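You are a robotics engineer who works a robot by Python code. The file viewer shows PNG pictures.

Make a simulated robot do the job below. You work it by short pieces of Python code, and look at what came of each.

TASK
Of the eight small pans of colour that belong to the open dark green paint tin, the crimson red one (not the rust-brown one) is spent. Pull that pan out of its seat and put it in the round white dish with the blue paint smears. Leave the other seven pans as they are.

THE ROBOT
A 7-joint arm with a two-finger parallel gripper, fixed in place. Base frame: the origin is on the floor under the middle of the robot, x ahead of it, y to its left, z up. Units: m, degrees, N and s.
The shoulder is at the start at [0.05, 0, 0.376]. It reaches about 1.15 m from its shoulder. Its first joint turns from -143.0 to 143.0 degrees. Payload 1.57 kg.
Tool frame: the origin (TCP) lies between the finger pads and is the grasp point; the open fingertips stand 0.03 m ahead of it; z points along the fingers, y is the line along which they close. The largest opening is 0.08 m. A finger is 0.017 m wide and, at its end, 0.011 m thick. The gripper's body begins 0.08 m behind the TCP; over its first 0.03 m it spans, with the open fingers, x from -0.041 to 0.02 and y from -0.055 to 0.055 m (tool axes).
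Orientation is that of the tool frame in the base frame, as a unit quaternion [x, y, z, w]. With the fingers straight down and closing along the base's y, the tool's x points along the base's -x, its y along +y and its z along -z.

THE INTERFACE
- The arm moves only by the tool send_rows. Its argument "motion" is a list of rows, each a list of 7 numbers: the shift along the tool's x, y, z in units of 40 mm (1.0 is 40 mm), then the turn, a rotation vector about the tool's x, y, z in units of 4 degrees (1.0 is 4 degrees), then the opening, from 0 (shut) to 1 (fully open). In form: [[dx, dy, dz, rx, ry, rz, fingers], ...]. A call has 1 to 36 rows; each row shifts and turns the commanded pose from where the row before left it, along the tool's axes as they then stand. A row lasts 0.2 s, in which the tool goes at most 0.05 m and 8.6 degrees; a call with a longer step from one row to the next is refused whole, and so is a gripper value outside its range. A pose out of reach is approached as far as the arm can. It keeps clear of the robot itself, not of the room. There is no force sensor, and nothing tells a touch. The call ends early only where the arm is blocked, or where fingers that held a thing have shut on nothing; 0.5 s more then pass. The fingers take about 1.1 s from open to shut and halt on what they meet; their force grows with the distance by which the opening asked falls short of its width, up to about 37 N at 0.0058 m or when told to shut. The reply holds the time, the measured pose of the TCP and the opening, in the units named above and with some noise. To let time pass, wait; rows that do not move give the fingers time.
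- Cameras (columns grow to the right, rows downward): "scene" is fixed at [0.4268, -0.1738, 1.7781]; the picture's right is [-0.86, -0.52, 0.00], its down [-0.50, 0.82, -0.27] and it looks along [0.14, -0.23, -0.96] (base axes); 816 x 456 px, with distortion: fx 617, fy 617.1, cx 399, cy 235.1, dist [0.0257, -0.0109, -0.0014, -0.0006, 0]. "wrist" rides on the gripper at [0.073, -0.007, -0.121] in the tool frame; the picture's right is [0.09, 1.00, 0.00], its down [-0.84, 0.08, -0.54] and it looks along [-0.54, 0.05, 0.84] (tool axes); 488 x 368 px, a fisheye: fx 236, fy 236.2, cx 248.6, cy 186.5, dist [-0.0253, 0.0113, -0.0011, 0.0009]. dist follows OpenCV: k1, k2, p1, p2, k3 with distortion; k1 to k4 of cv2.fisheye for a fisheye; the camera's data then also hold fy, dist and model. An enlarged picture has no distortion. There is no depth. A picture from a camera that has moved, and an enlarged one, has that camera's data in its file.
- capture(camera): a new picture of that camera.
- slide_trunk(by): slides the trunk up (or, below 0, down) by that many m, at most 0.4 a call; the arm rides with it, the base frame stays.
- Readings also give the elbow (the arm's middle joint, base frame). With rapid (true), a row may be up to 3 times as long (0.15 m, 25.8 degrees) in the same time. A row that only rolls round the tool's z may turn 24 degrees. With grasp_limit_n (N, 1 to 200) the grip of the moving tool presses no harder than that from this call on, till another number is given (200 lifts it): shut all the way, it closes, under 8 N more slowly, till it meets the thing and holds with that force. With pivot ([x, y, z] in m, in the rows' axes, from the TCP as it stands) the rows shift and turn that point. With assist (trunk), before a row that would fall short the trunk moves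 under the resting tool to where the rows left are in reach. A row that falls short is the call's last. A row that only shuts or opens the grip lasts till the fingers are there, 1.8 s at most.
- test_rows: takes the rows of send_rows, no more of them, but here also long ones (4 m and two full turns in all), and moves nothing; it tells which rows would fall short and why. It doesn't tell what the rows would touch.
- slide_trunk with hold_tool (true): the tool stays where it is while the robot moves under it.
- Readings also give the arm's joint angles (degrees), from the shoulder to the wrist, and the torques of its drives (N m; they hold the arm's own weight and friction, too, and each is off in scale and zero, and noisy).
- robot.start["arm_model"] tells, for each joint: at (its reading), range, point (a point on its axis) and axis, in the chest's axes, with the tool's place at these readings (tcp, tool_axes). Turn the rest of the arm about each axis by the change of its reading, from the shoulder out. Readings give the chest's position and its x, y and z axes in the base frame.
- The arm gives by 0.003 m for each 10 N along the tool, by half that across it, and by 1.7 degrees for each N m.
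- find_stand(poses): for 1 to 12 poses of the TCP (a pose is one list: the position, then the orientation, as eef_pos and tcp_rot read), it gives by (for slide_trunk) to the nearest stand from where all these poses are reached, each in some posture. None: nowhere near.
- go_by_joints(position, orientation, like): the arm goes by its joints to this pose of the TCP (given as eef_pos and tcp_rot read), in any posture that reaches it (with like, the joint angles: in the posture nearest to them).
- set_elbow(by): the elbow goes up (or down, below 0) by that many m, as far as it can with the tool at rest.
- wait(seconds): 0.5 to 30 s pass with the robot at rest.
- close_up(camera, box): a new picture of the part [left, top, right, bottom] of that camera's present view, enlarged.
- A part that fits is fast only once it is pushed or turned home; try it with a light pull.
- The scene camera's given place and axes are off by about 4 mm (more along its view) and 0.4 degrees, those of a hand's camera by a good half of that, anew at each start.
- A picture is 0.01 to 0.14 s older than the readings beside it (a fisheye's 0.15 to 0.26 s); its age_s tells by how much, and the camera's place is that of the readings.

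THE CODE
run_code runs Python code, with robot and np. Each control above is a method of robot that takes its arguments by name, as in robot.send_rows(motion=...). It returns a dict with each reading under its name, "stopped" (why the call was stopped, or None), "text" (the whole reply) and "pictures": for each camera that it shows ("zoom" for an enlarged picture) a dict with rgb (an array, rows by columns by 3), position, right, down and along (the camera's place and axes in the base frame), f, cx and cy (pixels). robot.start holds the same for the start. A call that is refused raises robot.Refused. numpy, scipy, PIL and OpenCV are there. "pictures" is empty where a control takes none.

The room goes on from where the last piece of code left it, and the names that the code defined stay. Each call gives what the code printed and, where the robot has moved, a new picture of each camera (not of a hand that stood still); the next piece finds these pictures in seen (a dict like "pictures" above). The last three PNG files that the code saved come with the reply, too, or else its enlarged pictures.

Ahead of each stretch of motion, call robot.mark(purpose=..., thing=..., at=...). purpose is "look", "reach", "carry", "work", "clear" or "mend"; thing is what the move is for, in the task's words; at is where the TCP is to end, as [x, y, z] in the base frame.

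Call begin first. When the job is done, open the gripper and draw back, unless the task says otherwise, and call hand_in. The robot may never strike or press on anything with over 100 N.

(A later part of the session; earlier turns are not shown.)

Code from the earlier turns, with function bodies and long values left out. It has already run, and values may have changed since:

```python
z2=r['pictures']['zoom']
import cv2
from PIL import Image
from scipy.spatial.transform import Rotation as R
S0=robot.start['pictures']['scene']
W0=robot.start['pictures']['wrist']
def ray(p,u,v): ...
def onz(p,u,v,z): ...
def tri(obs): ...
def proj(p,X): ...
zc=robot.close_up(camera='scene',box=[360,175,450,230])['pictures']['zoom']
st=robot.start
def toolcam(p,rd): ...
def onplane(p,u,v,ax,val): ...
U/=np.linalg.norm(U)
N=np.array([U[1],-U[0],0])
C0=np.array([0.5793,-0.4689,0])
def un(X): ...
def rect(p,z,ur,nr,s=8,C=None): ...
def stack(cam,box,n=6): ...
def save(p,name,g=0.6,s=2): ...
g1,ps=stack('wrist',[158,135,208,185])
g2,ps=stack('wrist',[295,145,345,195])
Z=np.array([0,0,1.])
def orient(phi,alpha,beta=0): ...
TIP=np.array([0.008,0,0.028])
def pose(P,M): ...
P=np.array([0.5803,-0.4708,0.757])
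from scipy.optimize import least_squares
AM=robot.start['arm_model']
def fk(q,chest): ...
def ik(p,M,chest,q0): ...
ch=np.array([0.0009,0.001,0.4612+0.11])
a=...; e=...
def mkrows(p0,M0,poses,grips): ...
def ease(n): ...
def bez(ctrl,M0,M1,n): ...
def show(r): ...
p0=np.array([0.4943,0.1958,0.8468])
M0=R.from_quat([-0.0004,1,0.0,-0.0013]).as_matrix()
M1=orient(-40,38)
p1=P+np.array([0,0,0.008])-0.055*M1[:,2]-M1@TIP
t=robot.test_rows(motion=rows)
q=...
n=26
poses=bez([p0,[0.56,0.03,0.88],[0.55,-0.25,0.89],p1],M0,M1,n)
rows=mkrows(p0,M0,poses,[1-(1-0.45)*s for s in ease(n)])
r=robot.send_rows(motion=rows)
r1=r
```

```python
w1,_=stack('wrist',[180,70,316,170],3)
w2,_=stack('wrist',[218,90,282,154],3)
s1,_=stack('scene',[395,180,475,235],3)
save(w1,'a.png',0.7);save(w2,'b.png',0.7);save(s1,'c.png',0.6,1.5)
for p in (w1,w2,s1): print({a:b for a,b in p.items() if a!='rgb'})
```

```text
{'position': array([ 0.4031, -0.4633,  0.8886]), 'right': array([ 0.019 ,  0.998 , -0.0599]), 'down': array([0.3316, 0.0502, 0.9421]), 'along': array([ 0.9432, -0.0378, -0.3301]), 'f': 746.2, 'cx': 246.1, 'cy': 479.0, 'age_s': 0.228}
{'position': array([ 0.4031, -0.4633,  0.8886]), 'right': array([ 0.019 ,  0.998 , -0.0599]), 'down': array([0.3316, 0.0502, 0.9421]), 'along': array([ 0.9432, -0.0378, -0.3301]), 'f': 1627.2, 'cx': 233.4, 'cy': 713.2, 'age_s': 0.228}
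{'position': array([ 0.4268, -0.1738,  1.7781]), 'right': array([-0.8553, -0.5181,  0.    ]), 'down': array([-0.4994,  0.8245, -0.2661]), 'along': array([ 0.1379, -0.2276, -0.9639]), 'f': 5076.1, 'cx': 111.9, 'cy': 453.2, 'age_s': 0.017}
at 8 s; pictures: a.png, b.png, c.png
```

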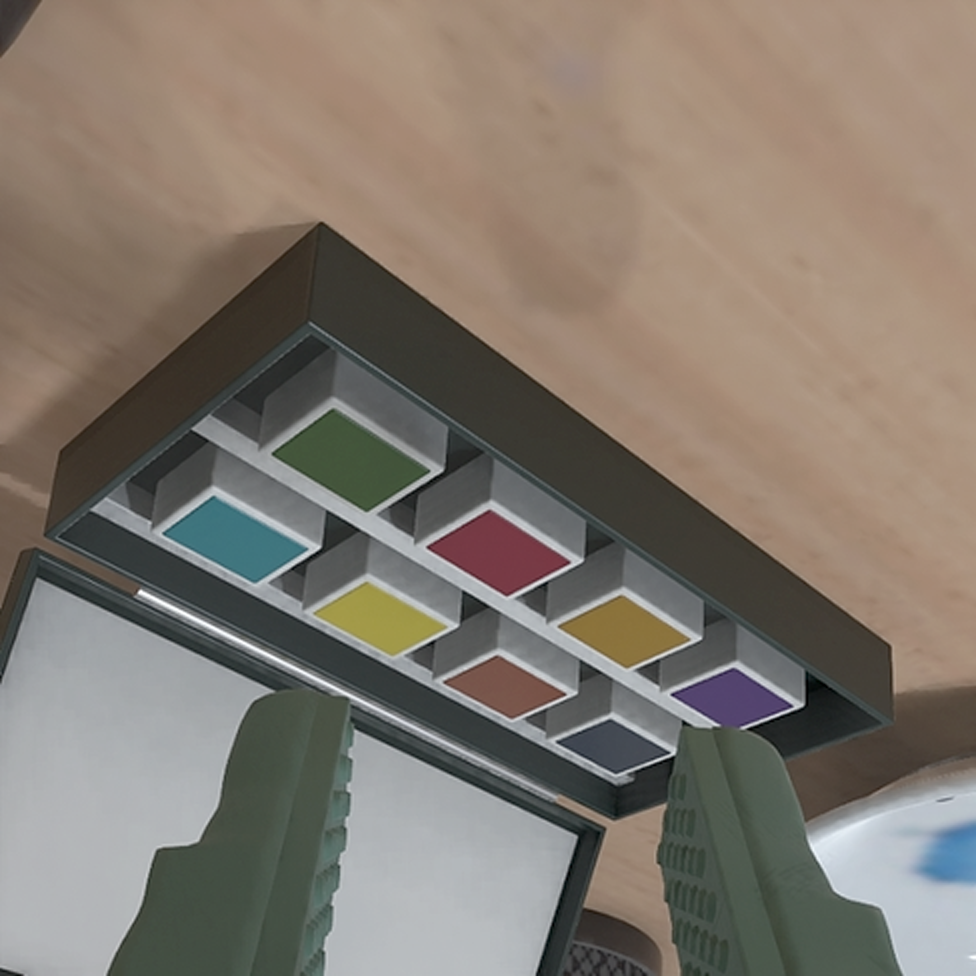

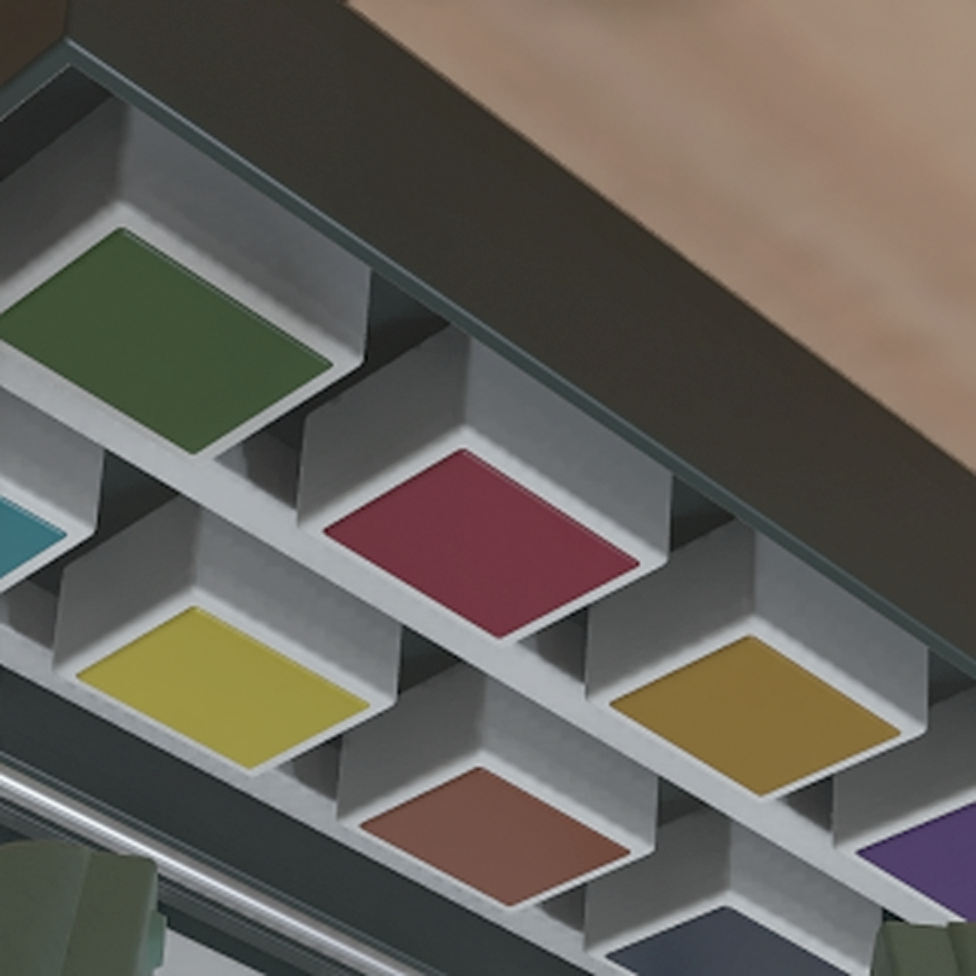

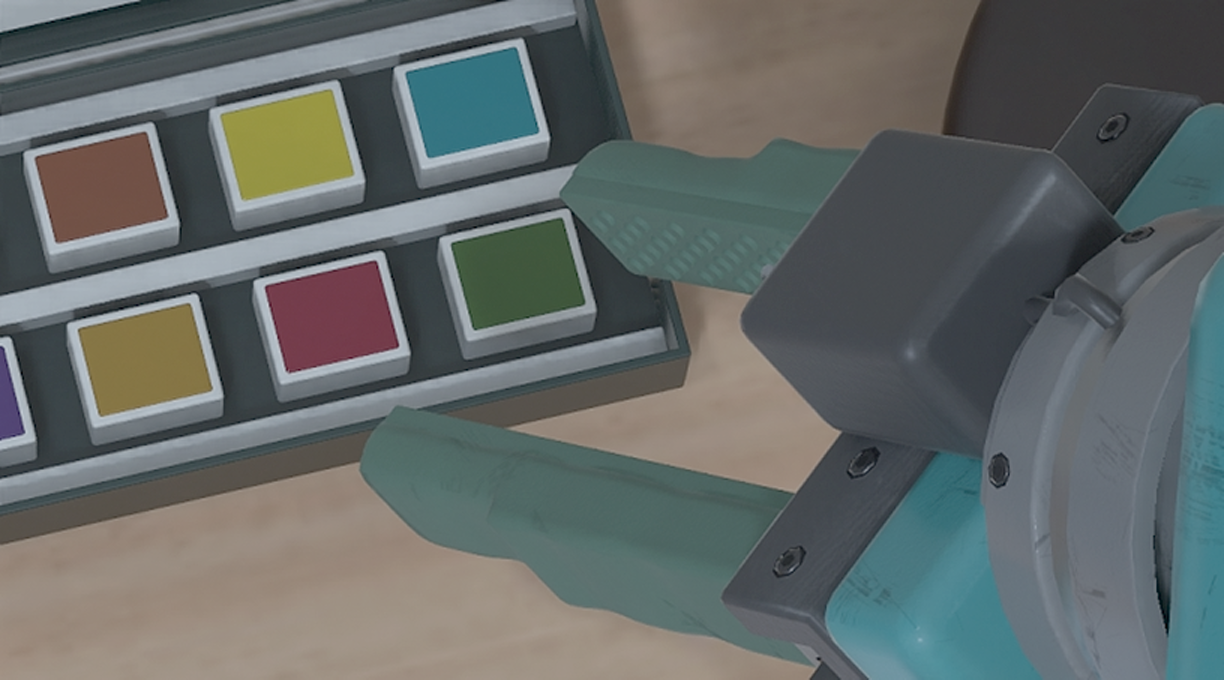

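```python
def quad(p,seed,tol=22):
    im=cv2.GaussianBlur(p['rgb'],(0,0),0.7).astype(float)
    x,y=int(round(seed[0])),int(round(seed[1])); c=np.median(im[y-3:y+4,x-3:x+4].reshape(-1,3),0)
    d=np.linalg.norm(im-c,axis=2); m=(d<tol).astype(np.uint8)
    _,lab=cv2.connectedComponents(m,connectivity=4); m=(lab==lab[y,x]).astype(np.uint8)
    cn=max(cv2.findContours(m,cv2.RETR_EXTERNAL,cv2.CHAIN_APPROX_NONE)[0],key=len)
    h=cv2.convexHull(cn)
    for e in np.linspace(0.01,0.12,30):
        ap=cv2.approxPolyDP(h,e*cv2.arcLength(h,True),True)
        if len(ap)==4:break
    ap=ap[:,0].astype(float); ce=ap.mean(0); L=[]
    from scipy.ndimage import map_coordinates as mc
    for i in range(4):
        a,b=ap[i],ap[(i+1)%4]; t=(b-a)/np.linalg.norm(b-a); nn=np.array([t[1],-t[0]]); nn*=np.sign(nn@(a-ce)); pts=[]
        for s in np.linspace(0.15,0.85,20):
            q=a+(b-a)*s; ks=np.arange(-3,5,0.1); v=mc(d,[q[1]+ks*nn[1],q[0]+ks*nn[0]],order=1)
            th=(v.max()+v[:10].mean())/2; k=ks[np.argmax(v>th)]; pts.append(q+k*nn)
        l=cv2.fitLine(np.array(pts,np.float32),cv2.DIST_HUBER,0,0.01,0.01)[:,0]; L.append(np.cross([l[2],l[3],1],[l[2]+l[0]*50,l[3]+l[1]*50,1]))
    o=np.array([np.cross(L[i-1],L[i]) for i in range(4)]); return o[:,:2]/o[:,2:]
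def ordered(p,qd,z=0.762):
    X=np.array([un(onz(p,*q,z))[:2] for q in qd]); X-=X.mean(0)
    return np.array([qd[np.argmax(X@np.array(s))] for s in SG])
SG=[(1,1),(-1,1),(-1,-1),(1,-1)]
idx=dict(green=(-1,0),crim=(0,0),ochre=(1,0),purple=(2,0),teal=(-1,1),yel=(0,1),rust=(1,1),dark=(2,1))
sd_s=dict(green=(590,222),crim=(467,251),ochre=(343,280),purple=(218,309),teal=(560,108),yel=(437,136),rust=(314,165),dark=(190,194))
sd_w=dict(green=(350,460),crim=(498,552),ochre=(625,632),teal=(236,540),yel=(380,618),rust=(505,686),dark=(615,745))
QS={k:ordered(zc,quad(zc,v)) for k,v in sd_s.items()}
QW={k:ordered(w1,quad(w1,np.array(v)/2)) for k,v in sd_w.items()}
h2=lambda q:(np.array(q,float)+0.5)/2-0.5
tinS=[(707,277),(703,297),(633,9),(141,403),(145,427),(77,136)]
tinW=[h2(q) for q in[(309,322),(321,222),(45,538),(893,723),(891,645),(615,819)]]
def adj(p,x):
    q=dict(p); Rm=R.from_rotvec(x[3:6]).as_matrix(); q['position']=p['position']+x[:3]
    B=np.stack([p['right'],p['down'],p['along']],1); u_,_,v_=np.linalg.svd(B); B=Rm@u_@v_
    q['right'],q['down'],q['along']=B.T; return q
pairs=[(QS[k][i],QW[k][i]) for k in QW for i in range(4)]+list(zip(tinS,tinW))
X0=np.array([tri([(zc,*a),(w1,*b)])[0] for a,b in pairs])
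def f(x):
    a=adj(zc,x[:6]); b=adj(w1,x[6:12]); X=x[12:].reshape(-1,3)
    return np.r_[(proj(a,X)-np.array([p[0] for p in pairs])).ravel()/0.6,(proj(b,X)-np.array([p[1] for p in pairs])).ravel()/0.5,x[:3]/0.004,x[3:6]/0.007,x[6:9]/0.0025,x[9:12]/0.005,(X[:28,2]-X[:28,2].mean())/0.0001]
s=least_squares(f,np.r_[np.zeros(12),X0.ravel()],x_scale=1e-3); print(s.cost,s.x[:12])
X=s.x[12:].reshape(-1,3)
for k,xx in zip(QW,X[:28].reshape(7,4,3)): print(k,[un(x).round(1) for x in xx])
for x in X[28:]: print(un(x).round(1))
zcA=adj(zc,s.x[:6]); w1A=adj(w1,s.x[6:12]); adjS=s.x[:6]; adjW=s.x[6:12]
```

```text
7.676410815882451 [ 0.     -0.0006  0.0002 -0.0024 -0.0033  0.0009 -0.      0.0002 -0.0001
 -0.0011 -0.0005 -0.0005]
green [array([-18.9,  12.8, 764.9]), array([-35.3,  12.8, 764.9]), array([-35.3,  -0.6, 764.9]), array([-18.9,  -0.6, 764.9])]
crim [array([  8. ,  12.8, 764.9]), array([ -8.3,  12.8, 764.9]), array([ -8.4,  -0.6, 764.9]), array([  8. ,  -0.6, 764.9])]
ochre [array([ 34.9,  12.9, 764.9]), array([ 18.5,  12.8, 764.9]), array([ 18.5,  -0.6, 764.9]), array([ 34.9,  -0.6, 764.9])]
teal [array([-18.8,  39. , 764.9]), array([-35.3,  39. , 764.9]), array([-35.3,  25.6, 764.9]), array([-18.9,  25.6, 764.9])]
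yel [array([  8. ,  39. , 764.9]), array([ -8.3,  39. , 764.9]), array([ -8.4,  25.6, 764.9]), array([  8.1,  25.6, 764.9])]
rust [array([ 35. ,  39. , 764.9]), array([ 18.6,  39. , 764.9]), array([ 18.6,  25.6, 764.9]), array([ 35. ,  25.6, 764.9])]
dark [array([ 61.9,  39.1, 764.9]), array([ 45.5,  39. , 764.9]), array([ 45.5,  25.6, 764.9]), array([ 61.9,  25.6, 764.9])]
[-47.3 -11.8 767. ]
[-47.4 -11.7 752.5]
[-47.1  49.7 767.1]
[ 73.9 -11.  766.8]
[ 73.8 -11.6 752.2]
[ 73.9  49.7 766.7]
at 8 s; pictures: none, as the robot has not moved
```

```python
g3,_=stack('wrist',[195,138,240,183],3)
g4,_=stack('wrist',[264,143,309,188],3)
s2,_=stack('scene',[410,186,458,232],3)
save(g3,'a.png',0.6);save(g4,'b.png',0.6);save(s2,'c.png',0.55,2)
for p in (g3,g4,s2): print({a:b for a,b in p.items() if a!='rgb'})
```

```text
{'position': array([ 0.4031, -0.4633,  0.8886]), 'right': array([ 0.019 ,  0.998 , -0.0599]), 'down': array([0.3316, 0.0502, 0.9421]), 'along': array([ 0.9432, -0.0378, -0.3301]), 'f': 1820.5, 'cx': 490.9, 'cy': 451.2, 'age_s': 0.228}
{'position': array([ 0.4031, -0.4633,  0.8886]), 'right': array([ 0.019 ,  0.998 , -0.0599]), 'down': array([0.3316, 0.0502, 0.9421]), 'along': array([ 0.9432, -0.0378, -0.3301]), 'f': 1820.5, 'cx': -57.1, 'cy': 411.6, 'age_s': 0.228}
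{'position': array([ 0.4268, -0.1738,  1.7781]), 'right': array([-0.8553, -0.5181,  0.    ]), 'down': array([-0.4994,  0.8245, -0.2661]), 'along': array([ 0.1379, -0.2276, -0.9639]), 'f': 6075.0, 'cx': 63.3, 'cy': 483.3, 'age_s': 0.017}
at 8 s; pictures: a.png, b.png, c.png
```

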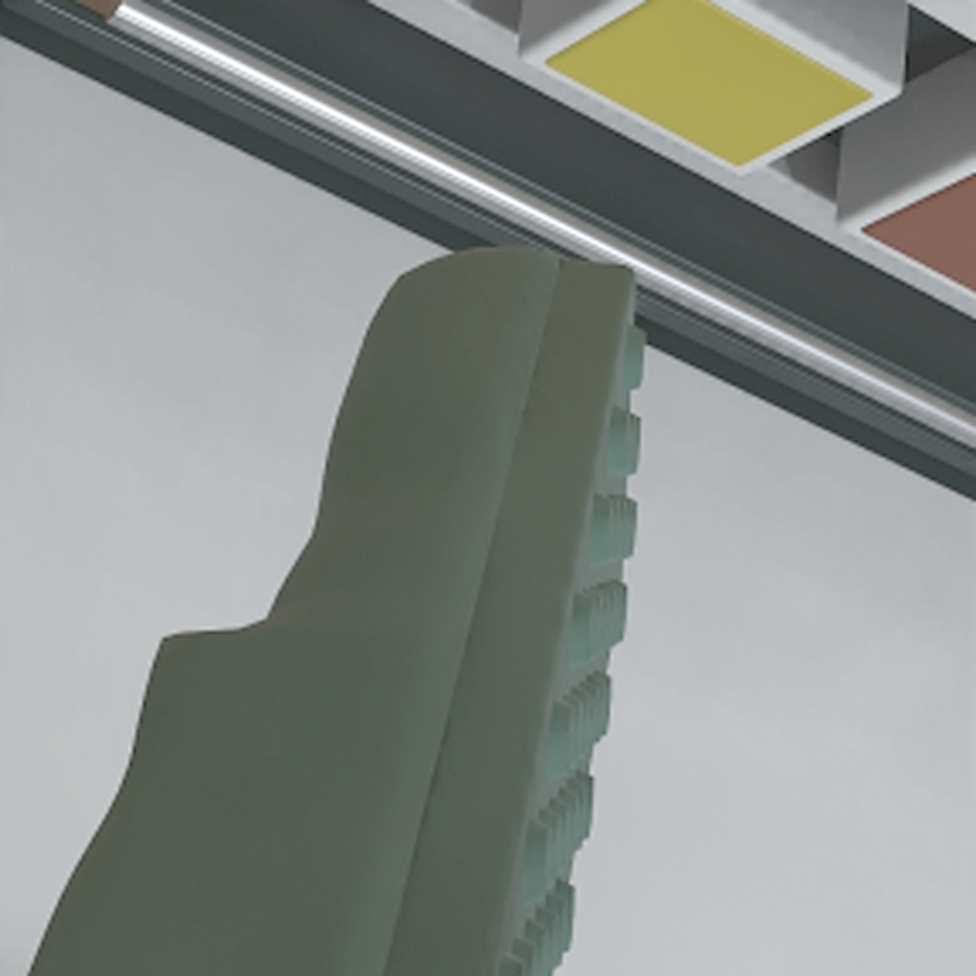

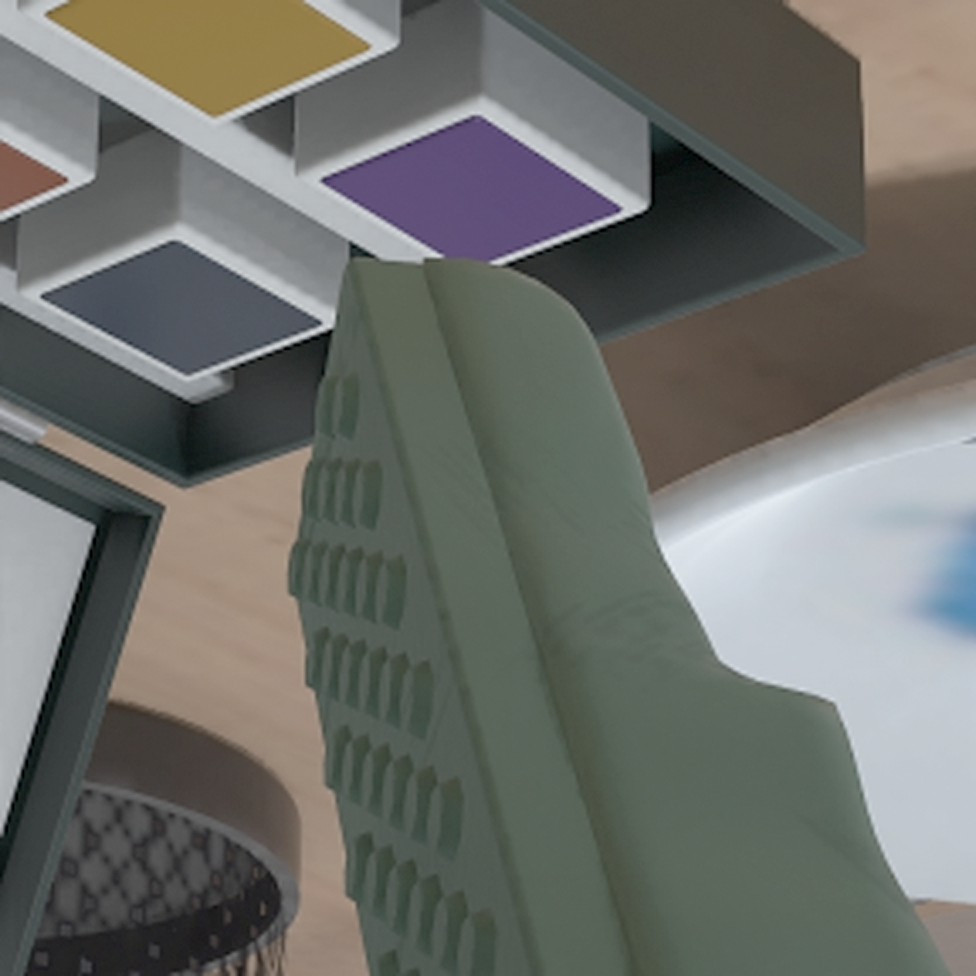

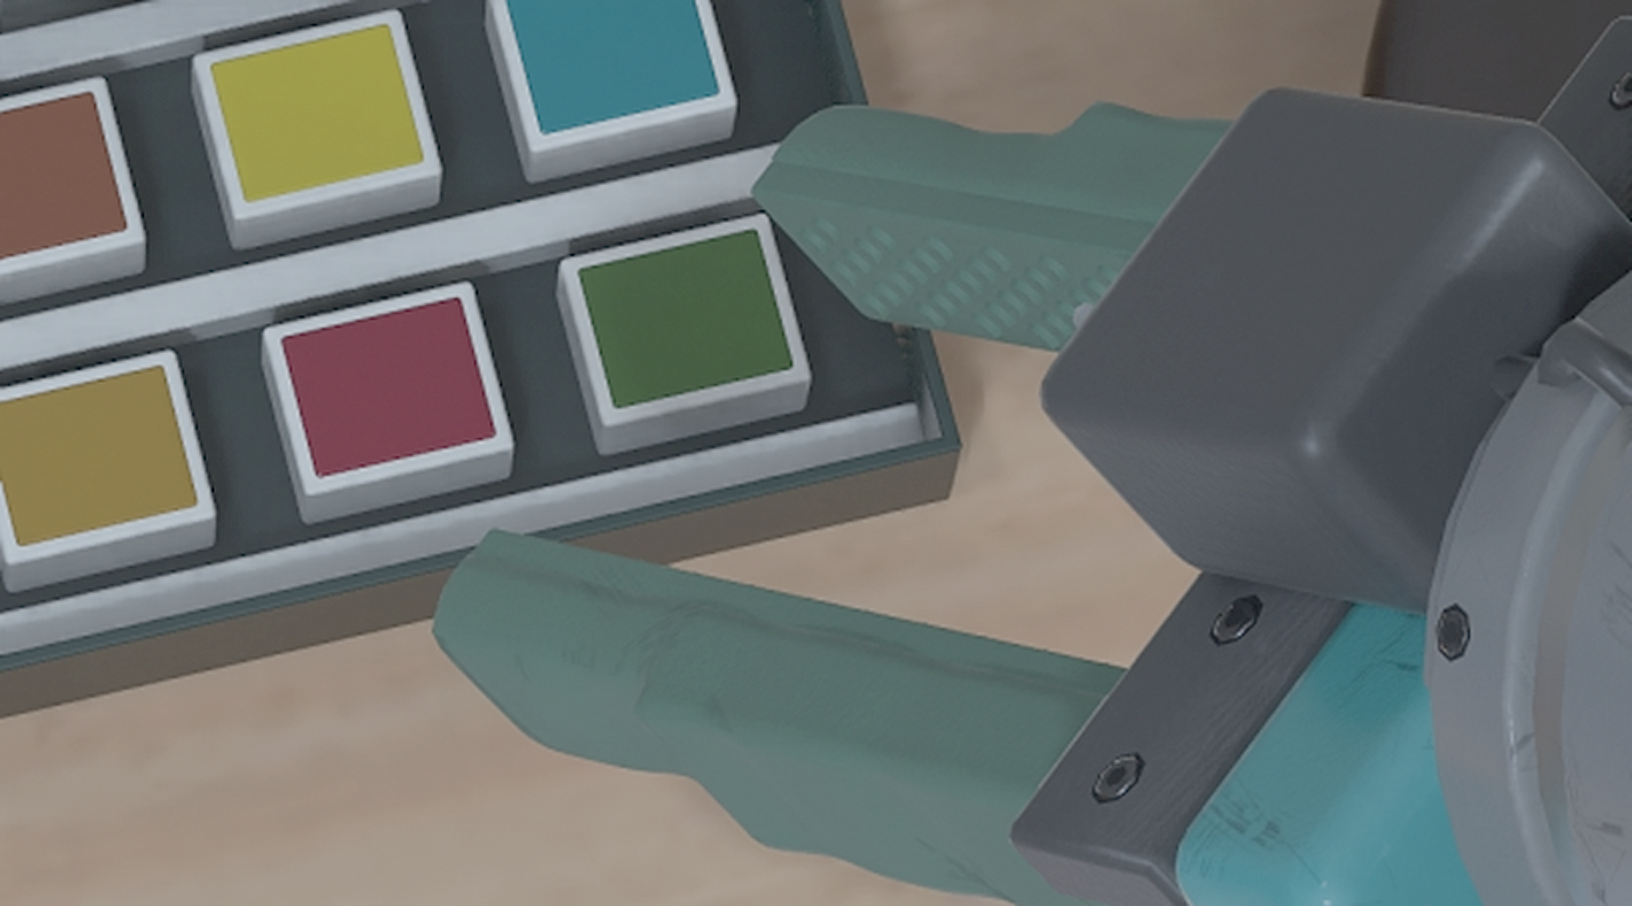

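```python
def camB(p): return np.stack([p['right'],p['down'],p['along']],1)
Bs=[R.from_quat(rd['tcp_rot']).as_matrix().T@camB(rd['pictures']['wrist']) for rd in (st,r1)]
print([toolcam(rd['pictures']['wrist'],rd)['position'] for rd in(st,r1)])
BT=R.from_matrix(Bs).mean().as_matrix(); print(BT.T)
def tray(p,q,B=None): 
    B=BT if B is None else B
    return B@np.array([(q[0]-p['cx'])/p['f'],(q[1]-p['cy'])/p['f'],1])
obs=[(g1,(704,245),1,-1,80.1),(g2,(274,240),1,1,80.1),(g1,(715,581),-1,-1,80.1),(g2,(196,555),-1,1,80.1),(g3,(635,266),1,-1,35.2),(g4,(349,257),1,1,35.2)]
def f(x):
    c=x[:3]; B=R.from_rotvec(x[3:6]).as_matrix()@BT; hw,off,dw=x[6:9]; e=[]
    for p,q,sx,sy,w in obs:
        if w<50:w+=dw
        v=B.T@(np.array([sx*hw,sy*(w/2+off),0])-c); e+=list((v[:2]/v[2]*p['f']+[p['cx'],p['cy']]-h2(q))/1.)
    return np.r_[e,x[3:6]/0.005,(off-0.5)/0.3,dw/0.3]
s=least_squares(f,[72,-7,-150,0,0,0,8,0.5,0]); print(s.x,s.cost)
CT=s.x[:3]; BT2=R.from_rotvec(s.x[3:6]).as_matrix()@BT
def tp(p,q,ax=2,val=0):
    d=tray(p,h2(q),BT2); return CT+d*(val-CT[ax])/d[ax]
print('left');
for q in [(635,266),(560,260),(545,251),(500,246),(465,249),(430,260),(400,277),(383,297),(368,325),(340,400),(328,450),(318,520)]: print(q,(tp(g3,q)+[0,17.6,0]).round(1))
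print('right');
for q in [(349,257),(424,261),(450,258),(490,263),(525,274),(555,292),(578,315),(597,348),(635,450),(655,540)]: print(q,(tp(g4,q)-[0,17.6,0]).round(1))
s2A=adj(s2,adjS); g3A=adj(g3,adjW)
a,e=tri([(s2A,*h2((868,318))),(g3A,*h2((635,266)))]); print(un(a),e)
Mt=camB(w1A)@BT2.T; tip0=w1A['position']-Mt@CT/1000
print('tip centre',un(tip0),'left near',un(tip0+Mt@np.array([8,-18.1,0])/1000),'tcp->tip',Mt.T@(tip0-r1['eef_pos']))
def sp(q,ax,val):
    o,d=ray(s2A,*h2(q)); o=Mt.T@(o-tip0)*1000; d=Mt.T@d; return o+d*(val-o[ax])/d[ax]
for q in [(752,191),(868,318),(772,160),(780,143),(800,122),(822,109),(845,105),(492,529),(470,555),(450,578),(438,602),(433,630),(445,650),(480,690),(520,730),(545,745)]: print(q,sp(q,2,0).round(1))
```

```text
Traceback (most recent call last):
  File "code17", line 2, in <module>
    Bs=[R.from_quat(rd['tcp_rot']).as_matrix().T@camB(rd['pictures']['wrist']) for rd in (st,r1)]
                                                      ~~~~~~~~~~~~~~^^^^^^^^^
KeyError: 'wrist'
at 8 s; pictures: none, as the robot has not moved
```

```python
prs=[(st,W0),(r1,w1)]
Bs=[R.from_quat(rd['tcp_rot']).as_matrix().T@camB(p) for rd,p in prs]
print([toolcam(p,rd)['position'] for rd,p in prs])
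BT=R.from_matrix(Bs).mean().as_matrix(); print(BT.T)
def tray(p,q,B=None): 
    B=BT if B is None else B
    return B@np.array([(q[0]-p['cx'])/p['f'],(q[1]-p['cy'])/p['f'],1])
obs=[(g1,(704,245),1,-1,80.1),(g2,(274,240),1,1,80.1),(g1,(715,581),-1,-1,80.1),(g2,(196,555),-1,1,80.1),(g3,(635,266),1,-1,35.2),(g4,(349,257),1,1,35.2)]
def f(x):
    c=x[:3]; B=R.from_rotvec(x[3:6]).as_matrix()@BT; hw,off,dw=x[6:9]; e=[]
    for p,q,sx,sy,w in obs:
        if w<50:w+=dw
        v=B.T@(np.array([sx*hw,sy*(w/2+off),0])-c); e+=list((v[:2]/v[2]*p['f']+[p['cx'],p['cy']]-h2(q))/1.)
    return np.r_[e,x[3:6]/0.005,(off-0.5)/0.3,dw/0.3]
s=least_squares(f,[72,-7,-150,0,0,0,8,0.5,0]); print(s.x,s.cost)
CT=s.x[:3]; BT2=R.from_rotvec(s.x[3:6]).as_matrix()@BT
def tp(p,q,ax=2,val=0):
    d=tray(p,h2(q),BT2); return CT+d*(val-CT[ax])/d[ax]
print('left');
for q in [(635,266),(560,260),(545,251),(500,246),(465,249),(430,260),(400,277),(383,297),(368,325),(340,400),(328,450),(318,520)]: print(q,(tp(g3,q)+[0,17.6,0]).round(1))
print('right');
for q in [(349,257),(424,261),(450,258),(490,263),(525,274),(555,292),(578,315),(597,348),(635,450),(655,540)]: print(q,(tp(g4,q)-[0,17.6,0]).round(1))
s2A=adj(s2,adjS); g3A=adj(g3,adjW)
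a,e=tri([(s2A,*h2((868,318))),(g3A,*h2((635,266)))]); print(un(a),e)
Mt=camB(w1A)@BT2.T; tip0=w1A['position']-Mt@CT/1000
print('tip centre',un(tip0),'left near',un(tip0+Mt@np.array([8,-18.1,0])/1000),'tcp->tip',Mt.T@(tip0-r1['eef_pos']))
def sp(q,ax,val):
    o,d=ray(s2A,*h2(q)); o=Mt.T@(o-tip0)*1000; d=Mt.T@d; return o+d*(val-o[ax])/d[ax]
for q in [(752,191),(868,318),(772,160),(780,143),(800,122),(822,109),(845,105),(492,529),(470,555),(450,578),(438,602),(433,630),(445,650),(480,690),(520,730),(545,745)]: print(q,sp(q,2,0).round(1))
```

```text
[array([ 0.0702, -0.0065, -0.1222]), array([ 0.07  , -0.0077, -0.1212])]
[[ 0.0897  0.996   0.0015]
 [-0.8374  0.0762 -0.5412]
 [-0.5391  0.0473  0.8409]]
[  73.3102   -8.4726 -151.907    -0.0001    0.0011   -0.002     8.3019
    0.5955    0.0866] 1.7275288596555807
left
(635, 266) [ 8.3 -0.6  0. ]
(560, 260) [ 8.3 -4.   0. ]
(545, 251) [ 8.7 -4.7  0. ]
(500, 246) [ 8.7 -6.7  0. ]
(465, 249) [ 8.4 -8.2  0. ]
(430, 260) [ 7.8 -9.8  0. ]
(400, 277) [  6.8 -11.1   0. ]
(383, 297) [  5.8 -11.8   0. ]
(368, 325) [  4.4 -12.5   0. ]
(340, 400) [  0.6 -13.8   0. ]
(328, 450) [ -2.  -14.3   0. ]
(318, 520) [ -5.6 -14.8   0. ]
right
(349, 257) [8.3 0.6 0. ]
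(424, 261) [8.4 4.  0. ]
(450, 258) [8.7 5.2 0. ]
(490, 263) [8.6 7.  0. ]
(525, 274) [8.2 8.7 0. ]
(555, 292) [ 7.5 10.2  0. ]
(578, 315) [ 6.5 11.5  0. ]
(597, 348) [ 4.9 12.7  0. ]
(635, 450) [-0.1 15.4  0. ]
(655, 540) [-4.6 17.3  0. ]
[-36.3727 -11.9771 810.0494] [np.float64(4.582103142041222e-05), np.float64(4.582103142037676e-05)]
tip centre [-17.2727 -17.5225 814.313 ] left near [-35.2009 -10.7137 809.4315] tcp->tip [-0.0034  0.0006  0.0307]
(752, 191) [ -6.4 -19.    0. ]
(868, 318) [  9.8 -18.8  -0. ]
(772, 160) [ -6.7 -22.2   0. ]
(780, 143) [ -7.1 -23.8   0. ]
(800, 122) [ -6.8 -26.3   0. ]
(822, 109) [ -5.9 -28.5   0. ]
(845, 105) [ -4.3 -30.3   0. ]
(492, 529) [-6.5 17.8  0. ]
(470, 555) [-6.7 20.7  0. ]
(450, 578) [-6.8 23.4  0. ]
(438, 602) [-6.4 25.5  0. ]
(433, 630) [-5.1 27.6  0. ]
(445, 650) [-3.1 28.   0. ]
(480, 690) [ 1.9 28.3  0. ]
(520, 730) [ 7.2 28.3  0. ]
(545, 745) [10.  27.7  0. ]
at 8 s; pictures: none, as the robot has not moved
```

```python
w2A=adj(w2,adjW)
def line2(a,b):
    L=[]
    for p,q in(a,b):
        o,d=ray(p,*h2(q)); o=un(o)[1:]; d=np.array([d@N,d[2]]); L.append(np.cross([*o,1],[*(o+d*100),1]))
    x=np.cross(*L); return x[:2]/x[2]-[6.1,764.9]
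print('mid rail far edge',line2((w2A,(402,626)),(s2A,(480,213))),line2((w2A,(104,450)),(s2A,(700,163))))
print('mid rail near edge',line2((w2A,(583,680)),(s2A,(520,252))))
print('wall inner',line2((w2A,(671,475)),(s2A,(800,467))))
print('wall outer',line2((w2A,(671,455)),(s2A,(800,482))))
print('crim rim front',line2((w2A,(570,493)),(s2A,(410,471))))
print('crim rim corners',un(tri([(w2A,*h2((668,563))),(s2A,*h2((301,496)))])[0])-[-0.2,6.1,764.9],un(tri([(w2A,*h2((296,530))),(s2A,*h2((471,281)))])[0])-[-0.2,6.1,764.9])
def boxedges(lo,hi):
    c=np.array([[x,y,z] for x in(lo[0],hi[0]) for y in(lo[1],hi[1]) for z in(lo[2],hi[2])],float)
    return c,[(i,j) for i in range(8) for j in range(i) if bin(i^j).count('1')==1]
O0=C0+U*-0.0002+N*0.0061+Z*0.7647; TF=np.stack([U,N,Z],1)
BX=dict(crim=([-9.5,-8,-10],[9.5,8,0]),ochre=([17.3,-8,-10],[36.3,8,0]),green=([-36.3,-8,-10],[-17.3,8,0]),yel=([-9.5,18,-10],[9.5,34,0]),teal=([-36.3,18,-10],[-17.3,34,0]),rust=([17.3,18,-10],[36.3,34,0]),wall=([-47,-17.6,-12.2],[73.8,-16.4,2.2]),rail=([-44,10.9,-10],[71,15.1,-4.3]),rail0=([-44,-15.1,-10],[71,-10.9,-4.3]))
def overlay(p,O,name,keys,sc=1.005,g=0.6,F=None):
    F=TF if F is None else F
    im=cv2.resize(np.clip((p['rgb']/255.)**g*255,0,255).astype(np.uint8),None,fx=2,fy=2,interpolation=cv2.INTER_CUBIC)
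    for k in keys:
        c,E=boxedges(*BX[k]); q=(proj(p,O+c@F.T/1000*sc)+0.5)*2-0.5
        for i,j in E:
            if (i&1 and j&1) or k=='crim': cv2.line(im,tuple(int(v*16) for v in q[i]),tuple(int(v*16) for v in q[j]),(255,0,0),1,cv2.LINE_AA,4)
    Image.fromarray(im).save(name)
overlay(w2A,O0,'a.png',['crim','ochre','green','yel','wall','rail']);overlay(s2A,O0,'b.png',['crim','ochre','green','yel','wall','rail','rail0'])
```

```text
mid rail far edge [14.8006 -3.4707] [14.7729 -3.5212]
mid rail near edge [10.6342 -4.079 ]
wall inner [-16.3868   2.0418]
wall outer [-17.7129   2.0147]
crim rim front [-7.9756 -0.356 ]
crim rim corners [ 9.723  -7.865  -0.1949] [-9.3571  7.5011  0.3986]
at 8 s; pictures: a.png, b.png
```

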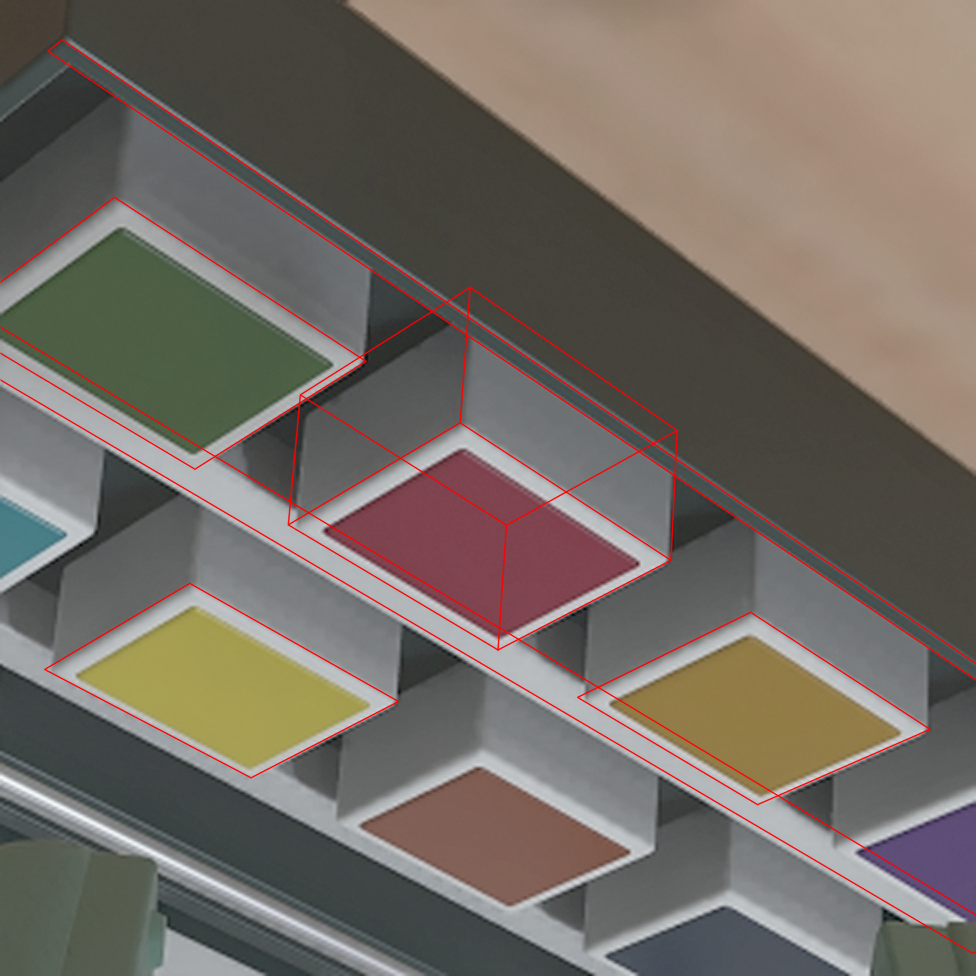

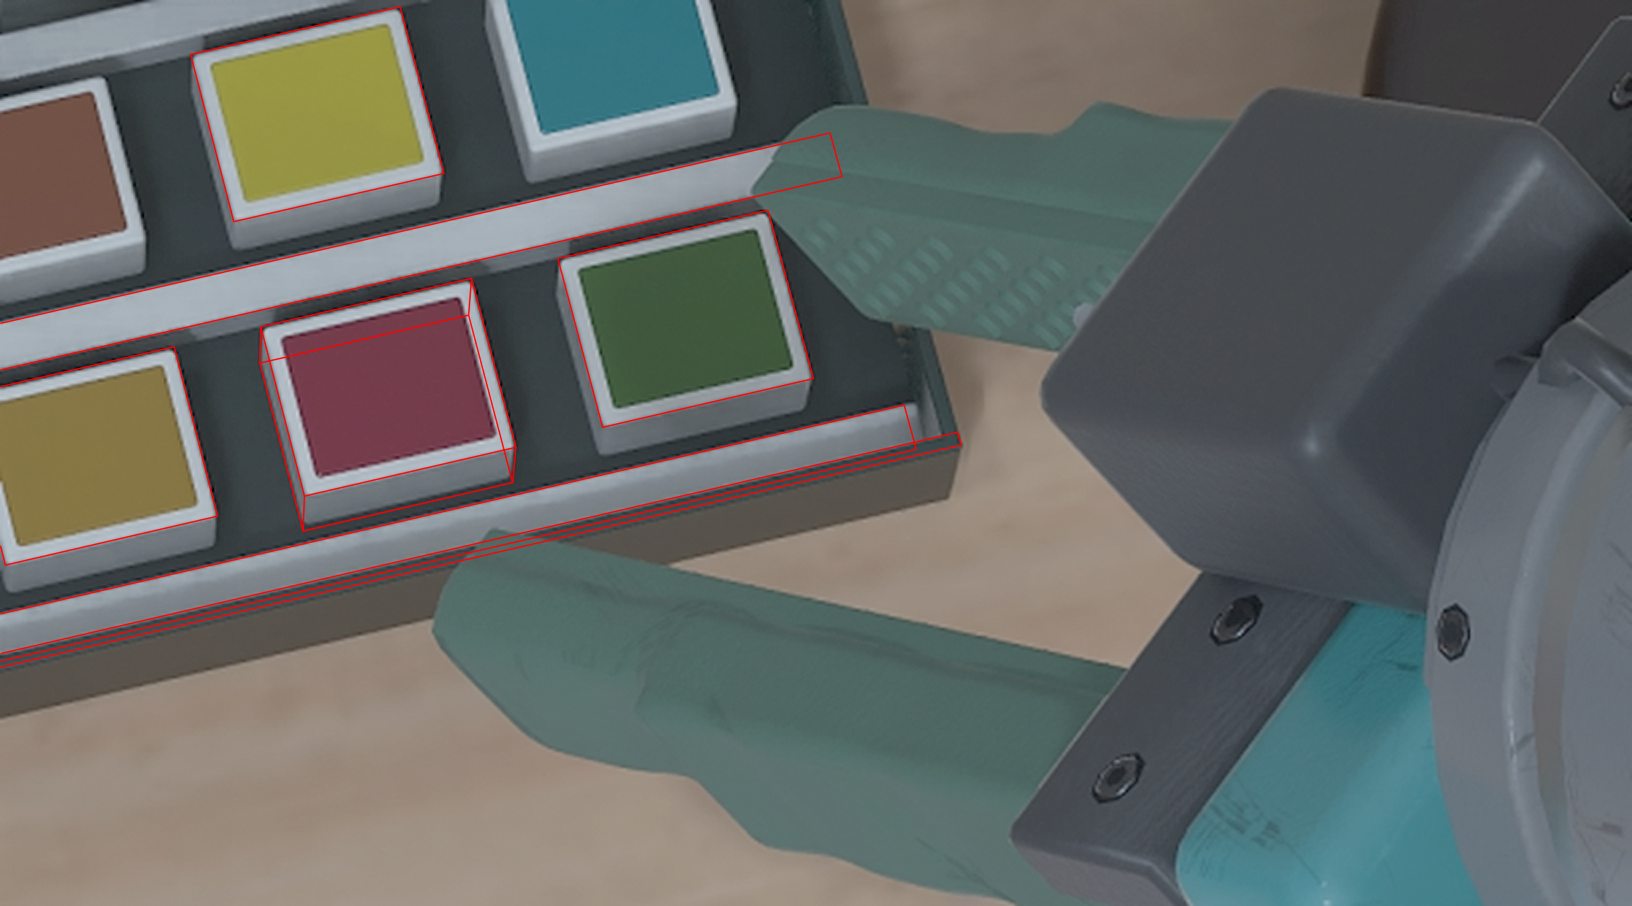

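```python
from scipy.optimize import minimize
BX['rail']=([-44,10.9,-10],[71,15.1,-3.7]);BX['rail0']=([-44,-15.1,-10],[71,-10.9,-3.7])
SEC=dict(box=[(8.5,0),(8.5,11)],rnd=[(8.3,0),(8.7,5),(8.7,7),(8.3,8.5),(7.6,10),(6.7,11)])
def fing(kind,side,w):
    h=SEC[kind]; pl=np.array(h+[(-x,y) for x,y in h[::-1]],float); pl[:,1]=side*(pl[:,1]+w/2)
    V=np.array([[x,y,z] for x,y in pl for z in(0,-25)]); e=np.roll(pl,-1,0)-pl; e/=np.linalg.norm(e,axis=1)[:,None]
    E=np.r_[np.c_[e,np.zeros(len(e))],[[0,0,1]]]; Nn=np.r_[np.c_[e[:,1],-e[:,0],np.zeros(len(e))],[[0,0,1]]]
    return V,E,Nn
BC={k:boxedges(*v)[0] for k,v in BX.items()}
def seps(kind,w,t,M,keys):
    out=[]
    for side in(1,-1):
        V,E,Nn=fing(kind,side,w); V=V@M.T+t;E=E@M.T;Nn=Nn@M.T
        A=np.r_[Nn,np.eye(3),np.cross(E[:,None],np.eye(3)[None]).reshape(-1,3)]; A/=np.linalg.norm(A,axis=1)[:,None]+1e-12
        a=V@A.T
        for k in keys[side]:
            b=BC[k]@A.T; out.append(np.maximum(a.min(0)-b.max(0),b.min(0)-a.max(0)).max())
    return np.array(out)
KEYS={1:['crim','ochre','wall','rail0'],-1:['crim','green','yel','teal','rail']}
def Mloc(phi,a,g): return TF.T@orient(phi,a)@R.from_euler('z',g,degrees=True).as_matrix()
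FB=np.array([[9.5,-8,0],[-9.5,8,0]])
def cover(t,M):
    q=(FB-t)@M; return np.r_[8.3-q[:,0],-q[:,2]]
def opt(kind,a,w=26.0,clr=0.0):
    def un_(x): 
        M=Mloc(x[3],a,x[4]); return x[:3]-M@[8.3,0,0],M
    cons=[dict(type='ineq',fun=lambda x:seps(kind,w,*un_(x),KEYS)-np.array([0.4,clr,clr,clr,0.4,clr,clr,clr,clr])),dict(type='ineq',fun=lambda x:cover(*un_(x))-x[5])]
    s=minimize(lambda x:-x[5],[0,0,-2,-40,0,0],constraints=cons,method='SLSQP',options=dict(maxiter=200))
    t,M=un_(s.x); return s.x,t,M
for kind in('box','rnd'):
    for a in(25,30,35,40,45):
        x,t,M=opt(kind,a); print(kind,a,x.round(2),'cover',cover(t,M).round(1),'sep',seps(kind,26,t,M,KEYS).round(1))
```

```text
box 25 [ -1.06  -1.3   -2.32 -41.84   7.35   1.24] cover [1.2 3.7 1.2 1.6] sep [0.4 1.  0.  2.2 0.8 0.  1.6 0.2 0. ]
box 30 [ -0.9   -1.07  -2.16 -41.4    6.91   1.03] cover [1.  3.5 1.  1.3] sep [0.4 1.6 0.  2.4 0.8 0.  2.4 0.2 0. ]
box 35 [ -0.76  -0.86  -1.97 -41.3    6.74   0.81] cover [0.8 3.3 0.8 1.1] sep [0.4 2.1 0.  2.7 0.8 0.  3.2 0.3 0. ]
box 40 [ -0.62  -0.66  -1.77 -41.44   6.71   0.59] cover [0.6 3.  0.6 1. ] sep [ 0.4  2.7 -0.   3.1  0.8  0.   3.9  0.6  0. ]
box 45 [ -0.49  -0.47  -1.56 -41.82   6.77   0.36] cover [0.4 2.8 0.4 0.9] sep [0.4 3.3 0.  3.4 0.8 0.  4.4 0.8 0. ]
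rnd 25 [ -0.99  -1.05  -3.12 -40.79   2.79   2.15] cover [2.2 3.1 2.2 2.3] sep [ 0.4 -0.   0.   0.8  0.7  0.8  0.9  0.5 -0. ]
rnd 30 [ -0.85  -0.87  -3.25 -38.23   1.44   2.01] cover [2.  3.3 2.4 2. ] sep [ 0.4 -0.   0.   0.5  0.8  0.3  1.9  0.4 -0. ]
rnd 35 [ -0.65  -0.58  -3.27 -37.02   1.01   1.8 ] cover [1.8 3.3 2.6 1.8] sep [ 0.4  0.1  0.   0.4  0.8  0.   2.8  0.4 -0. ]
rnd 40 [ -0.52  -0.5   -2.79 -39.39   2.91   1.58] cover [1.6 3.1 1.8 1.6] sep [ 0.4  1.4 -0.   1.2  0.7  0.   3.4  0.4  0. ]
rnd 45 [ -0.35  -0.3   -2.48 -40.72   3.82   1.33] cover [1.3 2.8 1.3 1.5] sep [ 0.4  2.3 -0.   1.8  0.7  0.   3.8  0.5  0. ]
at 8 s; pictures: none, as the robot has not moved
```

```python
pt=np.array(AM['point']);axs=np.array(AM['axis']);at=np.array(AM['at'])
mult=np.round(np.linalg.norm(axs,axis=1)).astype(int); ua=axs/np.linalg.norm(axs,axis=1)[:,None]
def chain(Ls):
    sub=[(0,pt[0])]; d=np.array([0,0,1.]); 
    for j in range(1,7):
        ds=[R.from_rotvec(ua[j]*np.radians(at[j])*k).apply(d) for k in range(mult[j]+1)]
        ps=[pt[j]]
        for k in range(mult[j]-1,0,-1): ps.insert(0,ps[0]-Ls[j]*ds[k])
        sub+=[(j,p) for p in ps]; d=ds[-1]
    return sub
SUB=chain([0,.072,.072,.072,0,.066,0])
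print([round(float(np.linalg.norm(SUB[i+1][1]-SUB[i][1])),3) for i in range(len(SUB)-1)])
def fk(q,chest):
    T=np.eye(4); pts=[]
    for j,p in SUB:
        pts.append(T[:3,:3]@p+T[:3,3]); Ri=R.from_rotvec(ua[j]*np.radians(q[j]-at[j])).as_matrix()
        Ti=np.eye(4);Ti[:3,:3]=Ri;Ti[:3,3]=p-Ri@p; T=T@Ti
    return np.array(pts)+chest,T[:3,:3]@np.array(AM['tcp'])+T[:3,3]+chest,T[:3,:3]@np.array(AM['tool_axes']).T
ch=np.array(r1['chest position'])
pts,t_,_=fk(r1['joint angles'],ch); print(t_,r1['eef_pos'],pts[9],r1['elbow'])
def clear(q):
    pts,t_,_=fk(q,ch); pts=np.r_[pts,[t_]]; D=np.array([un(a+(b-a)*s) for a,b in zip(pts[:-1],pts[1:]) for s in np.linspace(0,1,8)])
    e=np.hypot(np.minimum(D[:80,1]+470,0),np.maximum(D[:80,2]-751,0)).min(); l=np.hypot(D[:,0]+159,D[:,1]).min()
    return round(e),round(l)
print('now',clear(r1['joint angles']))
def ik(p,M,chest,q0):
    lo,hi=np.array(AM['range']).T; q0=np.clip(q0,lo+1e-3,hi-1e-3)
    def f(q):
        _,t,Rm=fk(q,chest); return np.r_[(t-p)*1000,R.from_matrix(Rm@M.T).as_rotvec()*300,(q-q0)*mult*0.002]
    s=least_squares(f,q0,bounds=(lo,hi)); return s.x,np.abs(s.fun[:6]).max()
for a in(26,28,30,32,35):
    M=TF@Mloc(-41,a,4.5); p=O0-Z*0.003-M@np.array([0.005,0,0.0307])
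    q,c=ik(p,M,ch,r1['joint angles']); print(a,q.round(1),round(c,2),clear(q))
    print(robot.test_rows(motion=mkrows(np.array(r1['eef_pos']),M1,bez([r1['eef_pos'],p-M[:,2]*0.02,p],M1,M,6),[0.33]*6))['text'])
```

```text
[0.085, 0.072, 0.072, 0.072, 0.072, 0.072, 0.072, 0.072, 0.072, 0.072, 0.07, 0.066, 0.066, 0.06]
[ 0.5326 -0.469   0.8365] [0.5331, -0.4672, 0.8364] [ 0.2495 -0.2608  0.972 ] [0.2522, -0.2609, 0.9735]
now (141, 118)
26 [ 18.4  17.   16.6  -1.   -2.5  36.3 -41.4] 0.0 (70, 116)
every row is in reach
28 [ 14.5  16.2  18.8  -0.5  -4.8  35.3 -42.6] 0.0 (79, 116)
every row is in reach
30 [ 10.9  15.4  20.9  -0.1  -7.   34.3 -43.7] 0.0 (88, 116)
every row is in reach
32 [  7.5  14.6  22.9   0.3  -9.2  33.4 -44.7] 0.0 (96, 116)
every row is in reach
35 [  2.5  13.3  25.7   0.6 -12.6  32.1 -46.1] 0.0 (108, 116)
every row is in reach
at 8 s; pictures: scene, wrist
```

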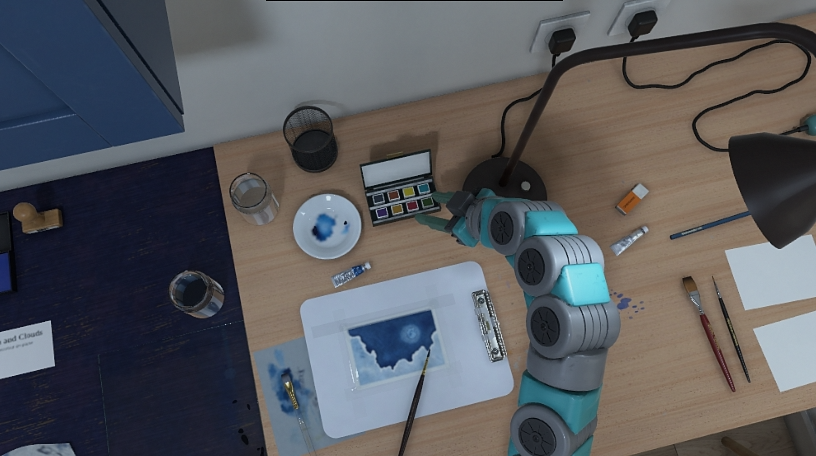

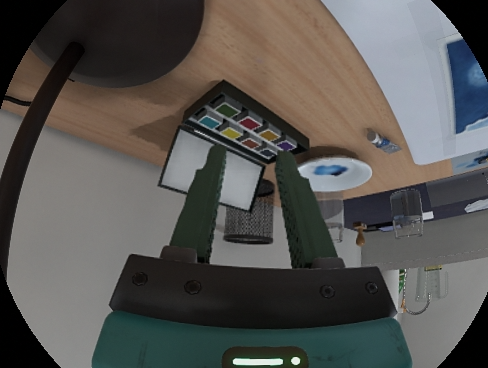

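```python
MG=Mloc(-40.5,31,4.5)
def optpos(kind,M,w):
    cons=[dict(type='ineq',fun=lambda x:seps(kind,w,x[:3],M,KEYS)-np.array([0.4,0,0,0,0.4,0,0,0,0])),dict(type='ineq',fun=lambda x:cover(x[:3],M)-x[3])]
    return minimize(lambda x:-x[3],np.r_[-M@[8.3,0,0]-[0,0,2],0],constraints=cons,method='SLSQP').x[:3]
for kind in('box','rnd'):
    tG=optpos(kind,MG,26.2); print(kind,tG,cover(tG,MG).round(1),seps('rnd',26.2,tG,MG,KEYS).round(1),seps('box',26.2,tG,MG,KEYS).round(1))
TT=np.array([0,0,30.5])
def relrows(t0,M0,ctrl,M1,n,grips):
    ps=bez([t0]+ctrl,M0,M1,n)
    return mkrows((t0-M0@TT)/1000,M0,[((t-M@TT)/1000,M) for t,M in ps],grips)
tc=TF.T@(tip0-O0)*1000+np.array([-0.6,-0.6,0.3]); Mc=TF.T@Mt
tP=tG+np.array([0,0,9.])
rows=relrows(tc,Mc,[tP+[-2,-2,14],tP],MG,8,[26.3/80]*8)
print(np.array(rows).sum(0))
robot.mark(purpose='reach',thing='crimson red pan',at=[float(v) for v in O0+TF@(tG-MG@TT)/1000])
r2=robot.send_rows(motion=rows); show(r2); print(clear(r2['joint angles']))
w3,_=stack('wrist',[195,95,305,205],3)
s3,_=stack('scene',[372,178,452,226],3)
save(w3,'a.png',0.65);save(s3,'b.png',0.55,2)
```

```text
box [3.659  5.5784 1.9766] [0.7 2.5 1.7 1.8] [0.4 0.9 1.3 1.9 0.9 1.  2.2 0.2 0.4] [ 0.4  0.9 -0.   2.   0.9  1.2  2.2  0.2  0.3]
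rnd [3.6016 4.558  1.5235] [1.6 3.4 1.6 1.7] [ 0.9  1.   0.2  1.5  0.4  0.   2.2  0.7 -0. ] [ 0.9  1.  -1.1  1.5  0.4  0.2  2.2  0.7 -0.1]
Traceback (most recent call last):
  File "code22", line 13, in <module>
    rows=relrows(tc,Mc,[tP+[-2,-2,14],tP],MG,8,[26.3/80]*8)
  File "code22", line 9, in relrows
    ps=bez([t0]+ctrl,M0,M1,n)
  File "code10", line 31, in bez
    sl=Slerp([0,1],R.from_matrix([M0,M1])); out=[]
                   ~~~~~~~~~~~~~^^^^^^^^^
ValueError: Non-positive determinant (left-handed or null coordinate frame) in rotation matrix 0: [[-0.5065  0.7666  0.3946]
 [-0.6016 -0.6421  0.4752]
 [-0.6176 -0.0033 -0.7865]].
at 8 s; pictures: none, as the robot has not moved
```

```python
def relrows(t0,M0,ctrl,M1,n,grips):
    t0=TF@t0; ctrl=[TF@c for c in ctrl]; M0=TF@M0; M1=TF@M1
    ps=bez([t0]+ctrl,M0,M1,n)
    return mkrows((t0-M0@TT)/1000,M0,[((t-M@TT)/1000,M) for t,M in ps],grips)
rows=relrows(tc,Mc,[tP+[-2,-2,14],tP],MG,8,[26.3/80]*8)
print(tc,tP,np.array(rows).sum(0))
assert abs(np.array(rows).sum(0)[2]-1.3)<0.3
robot.mark(purpose='reach',thing='crimson red pan',at=[float(v) for v in O0+TF@(tG-MG@TT)/1000])
r2=robot.send_rows(motion=rows); show(r2); print(clear(r2['joint angles']))
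w3,_=stack('wrist',[195,95,305,205],3)
s3,_=stack('scene',[372,178,452,226],3)
save(w3,'a.png',0.65);save(s3,'b.png',0.55,2)
```

```text
[-17.6727 -24.2225  49.913 ] [ 3.6016  4.558  10.5235] [-0.2467 -0.0564  1.3286 -0.0471  1.7894  1.0366  2.63  ]
clock: 10.1
eef_pos: [0.5734, -0.4727, 0.7988]
tcp_rot: [0.075, 0.961, 0.002, 0.266]
width: 0.0259
joint angles: [13.8, 14.7, 19.7, 1.2, -5.9, 33.4, -42.6]
joint torques: [-0.99, -10.39, -8.68, -3.64, 1.11, -0.43, -0.05]
elbow: [0.3039, -0.275, 0.9549]
joints allow a turn about the tool's z of: [210.0, -130.0]
trunk travel left (down, up): [-0.206, 0.004]
chest position: [0.0006, -0.0014, 0.5692]
chest axes: [[1.0, 0.0001, -0.0016], [-0.0001, 1.0, 0.0012], [0.0016, -0.0012, 1.0]]
(96, 115)
at 10 s; pictures: scene, wrist, a.png, b.png
```

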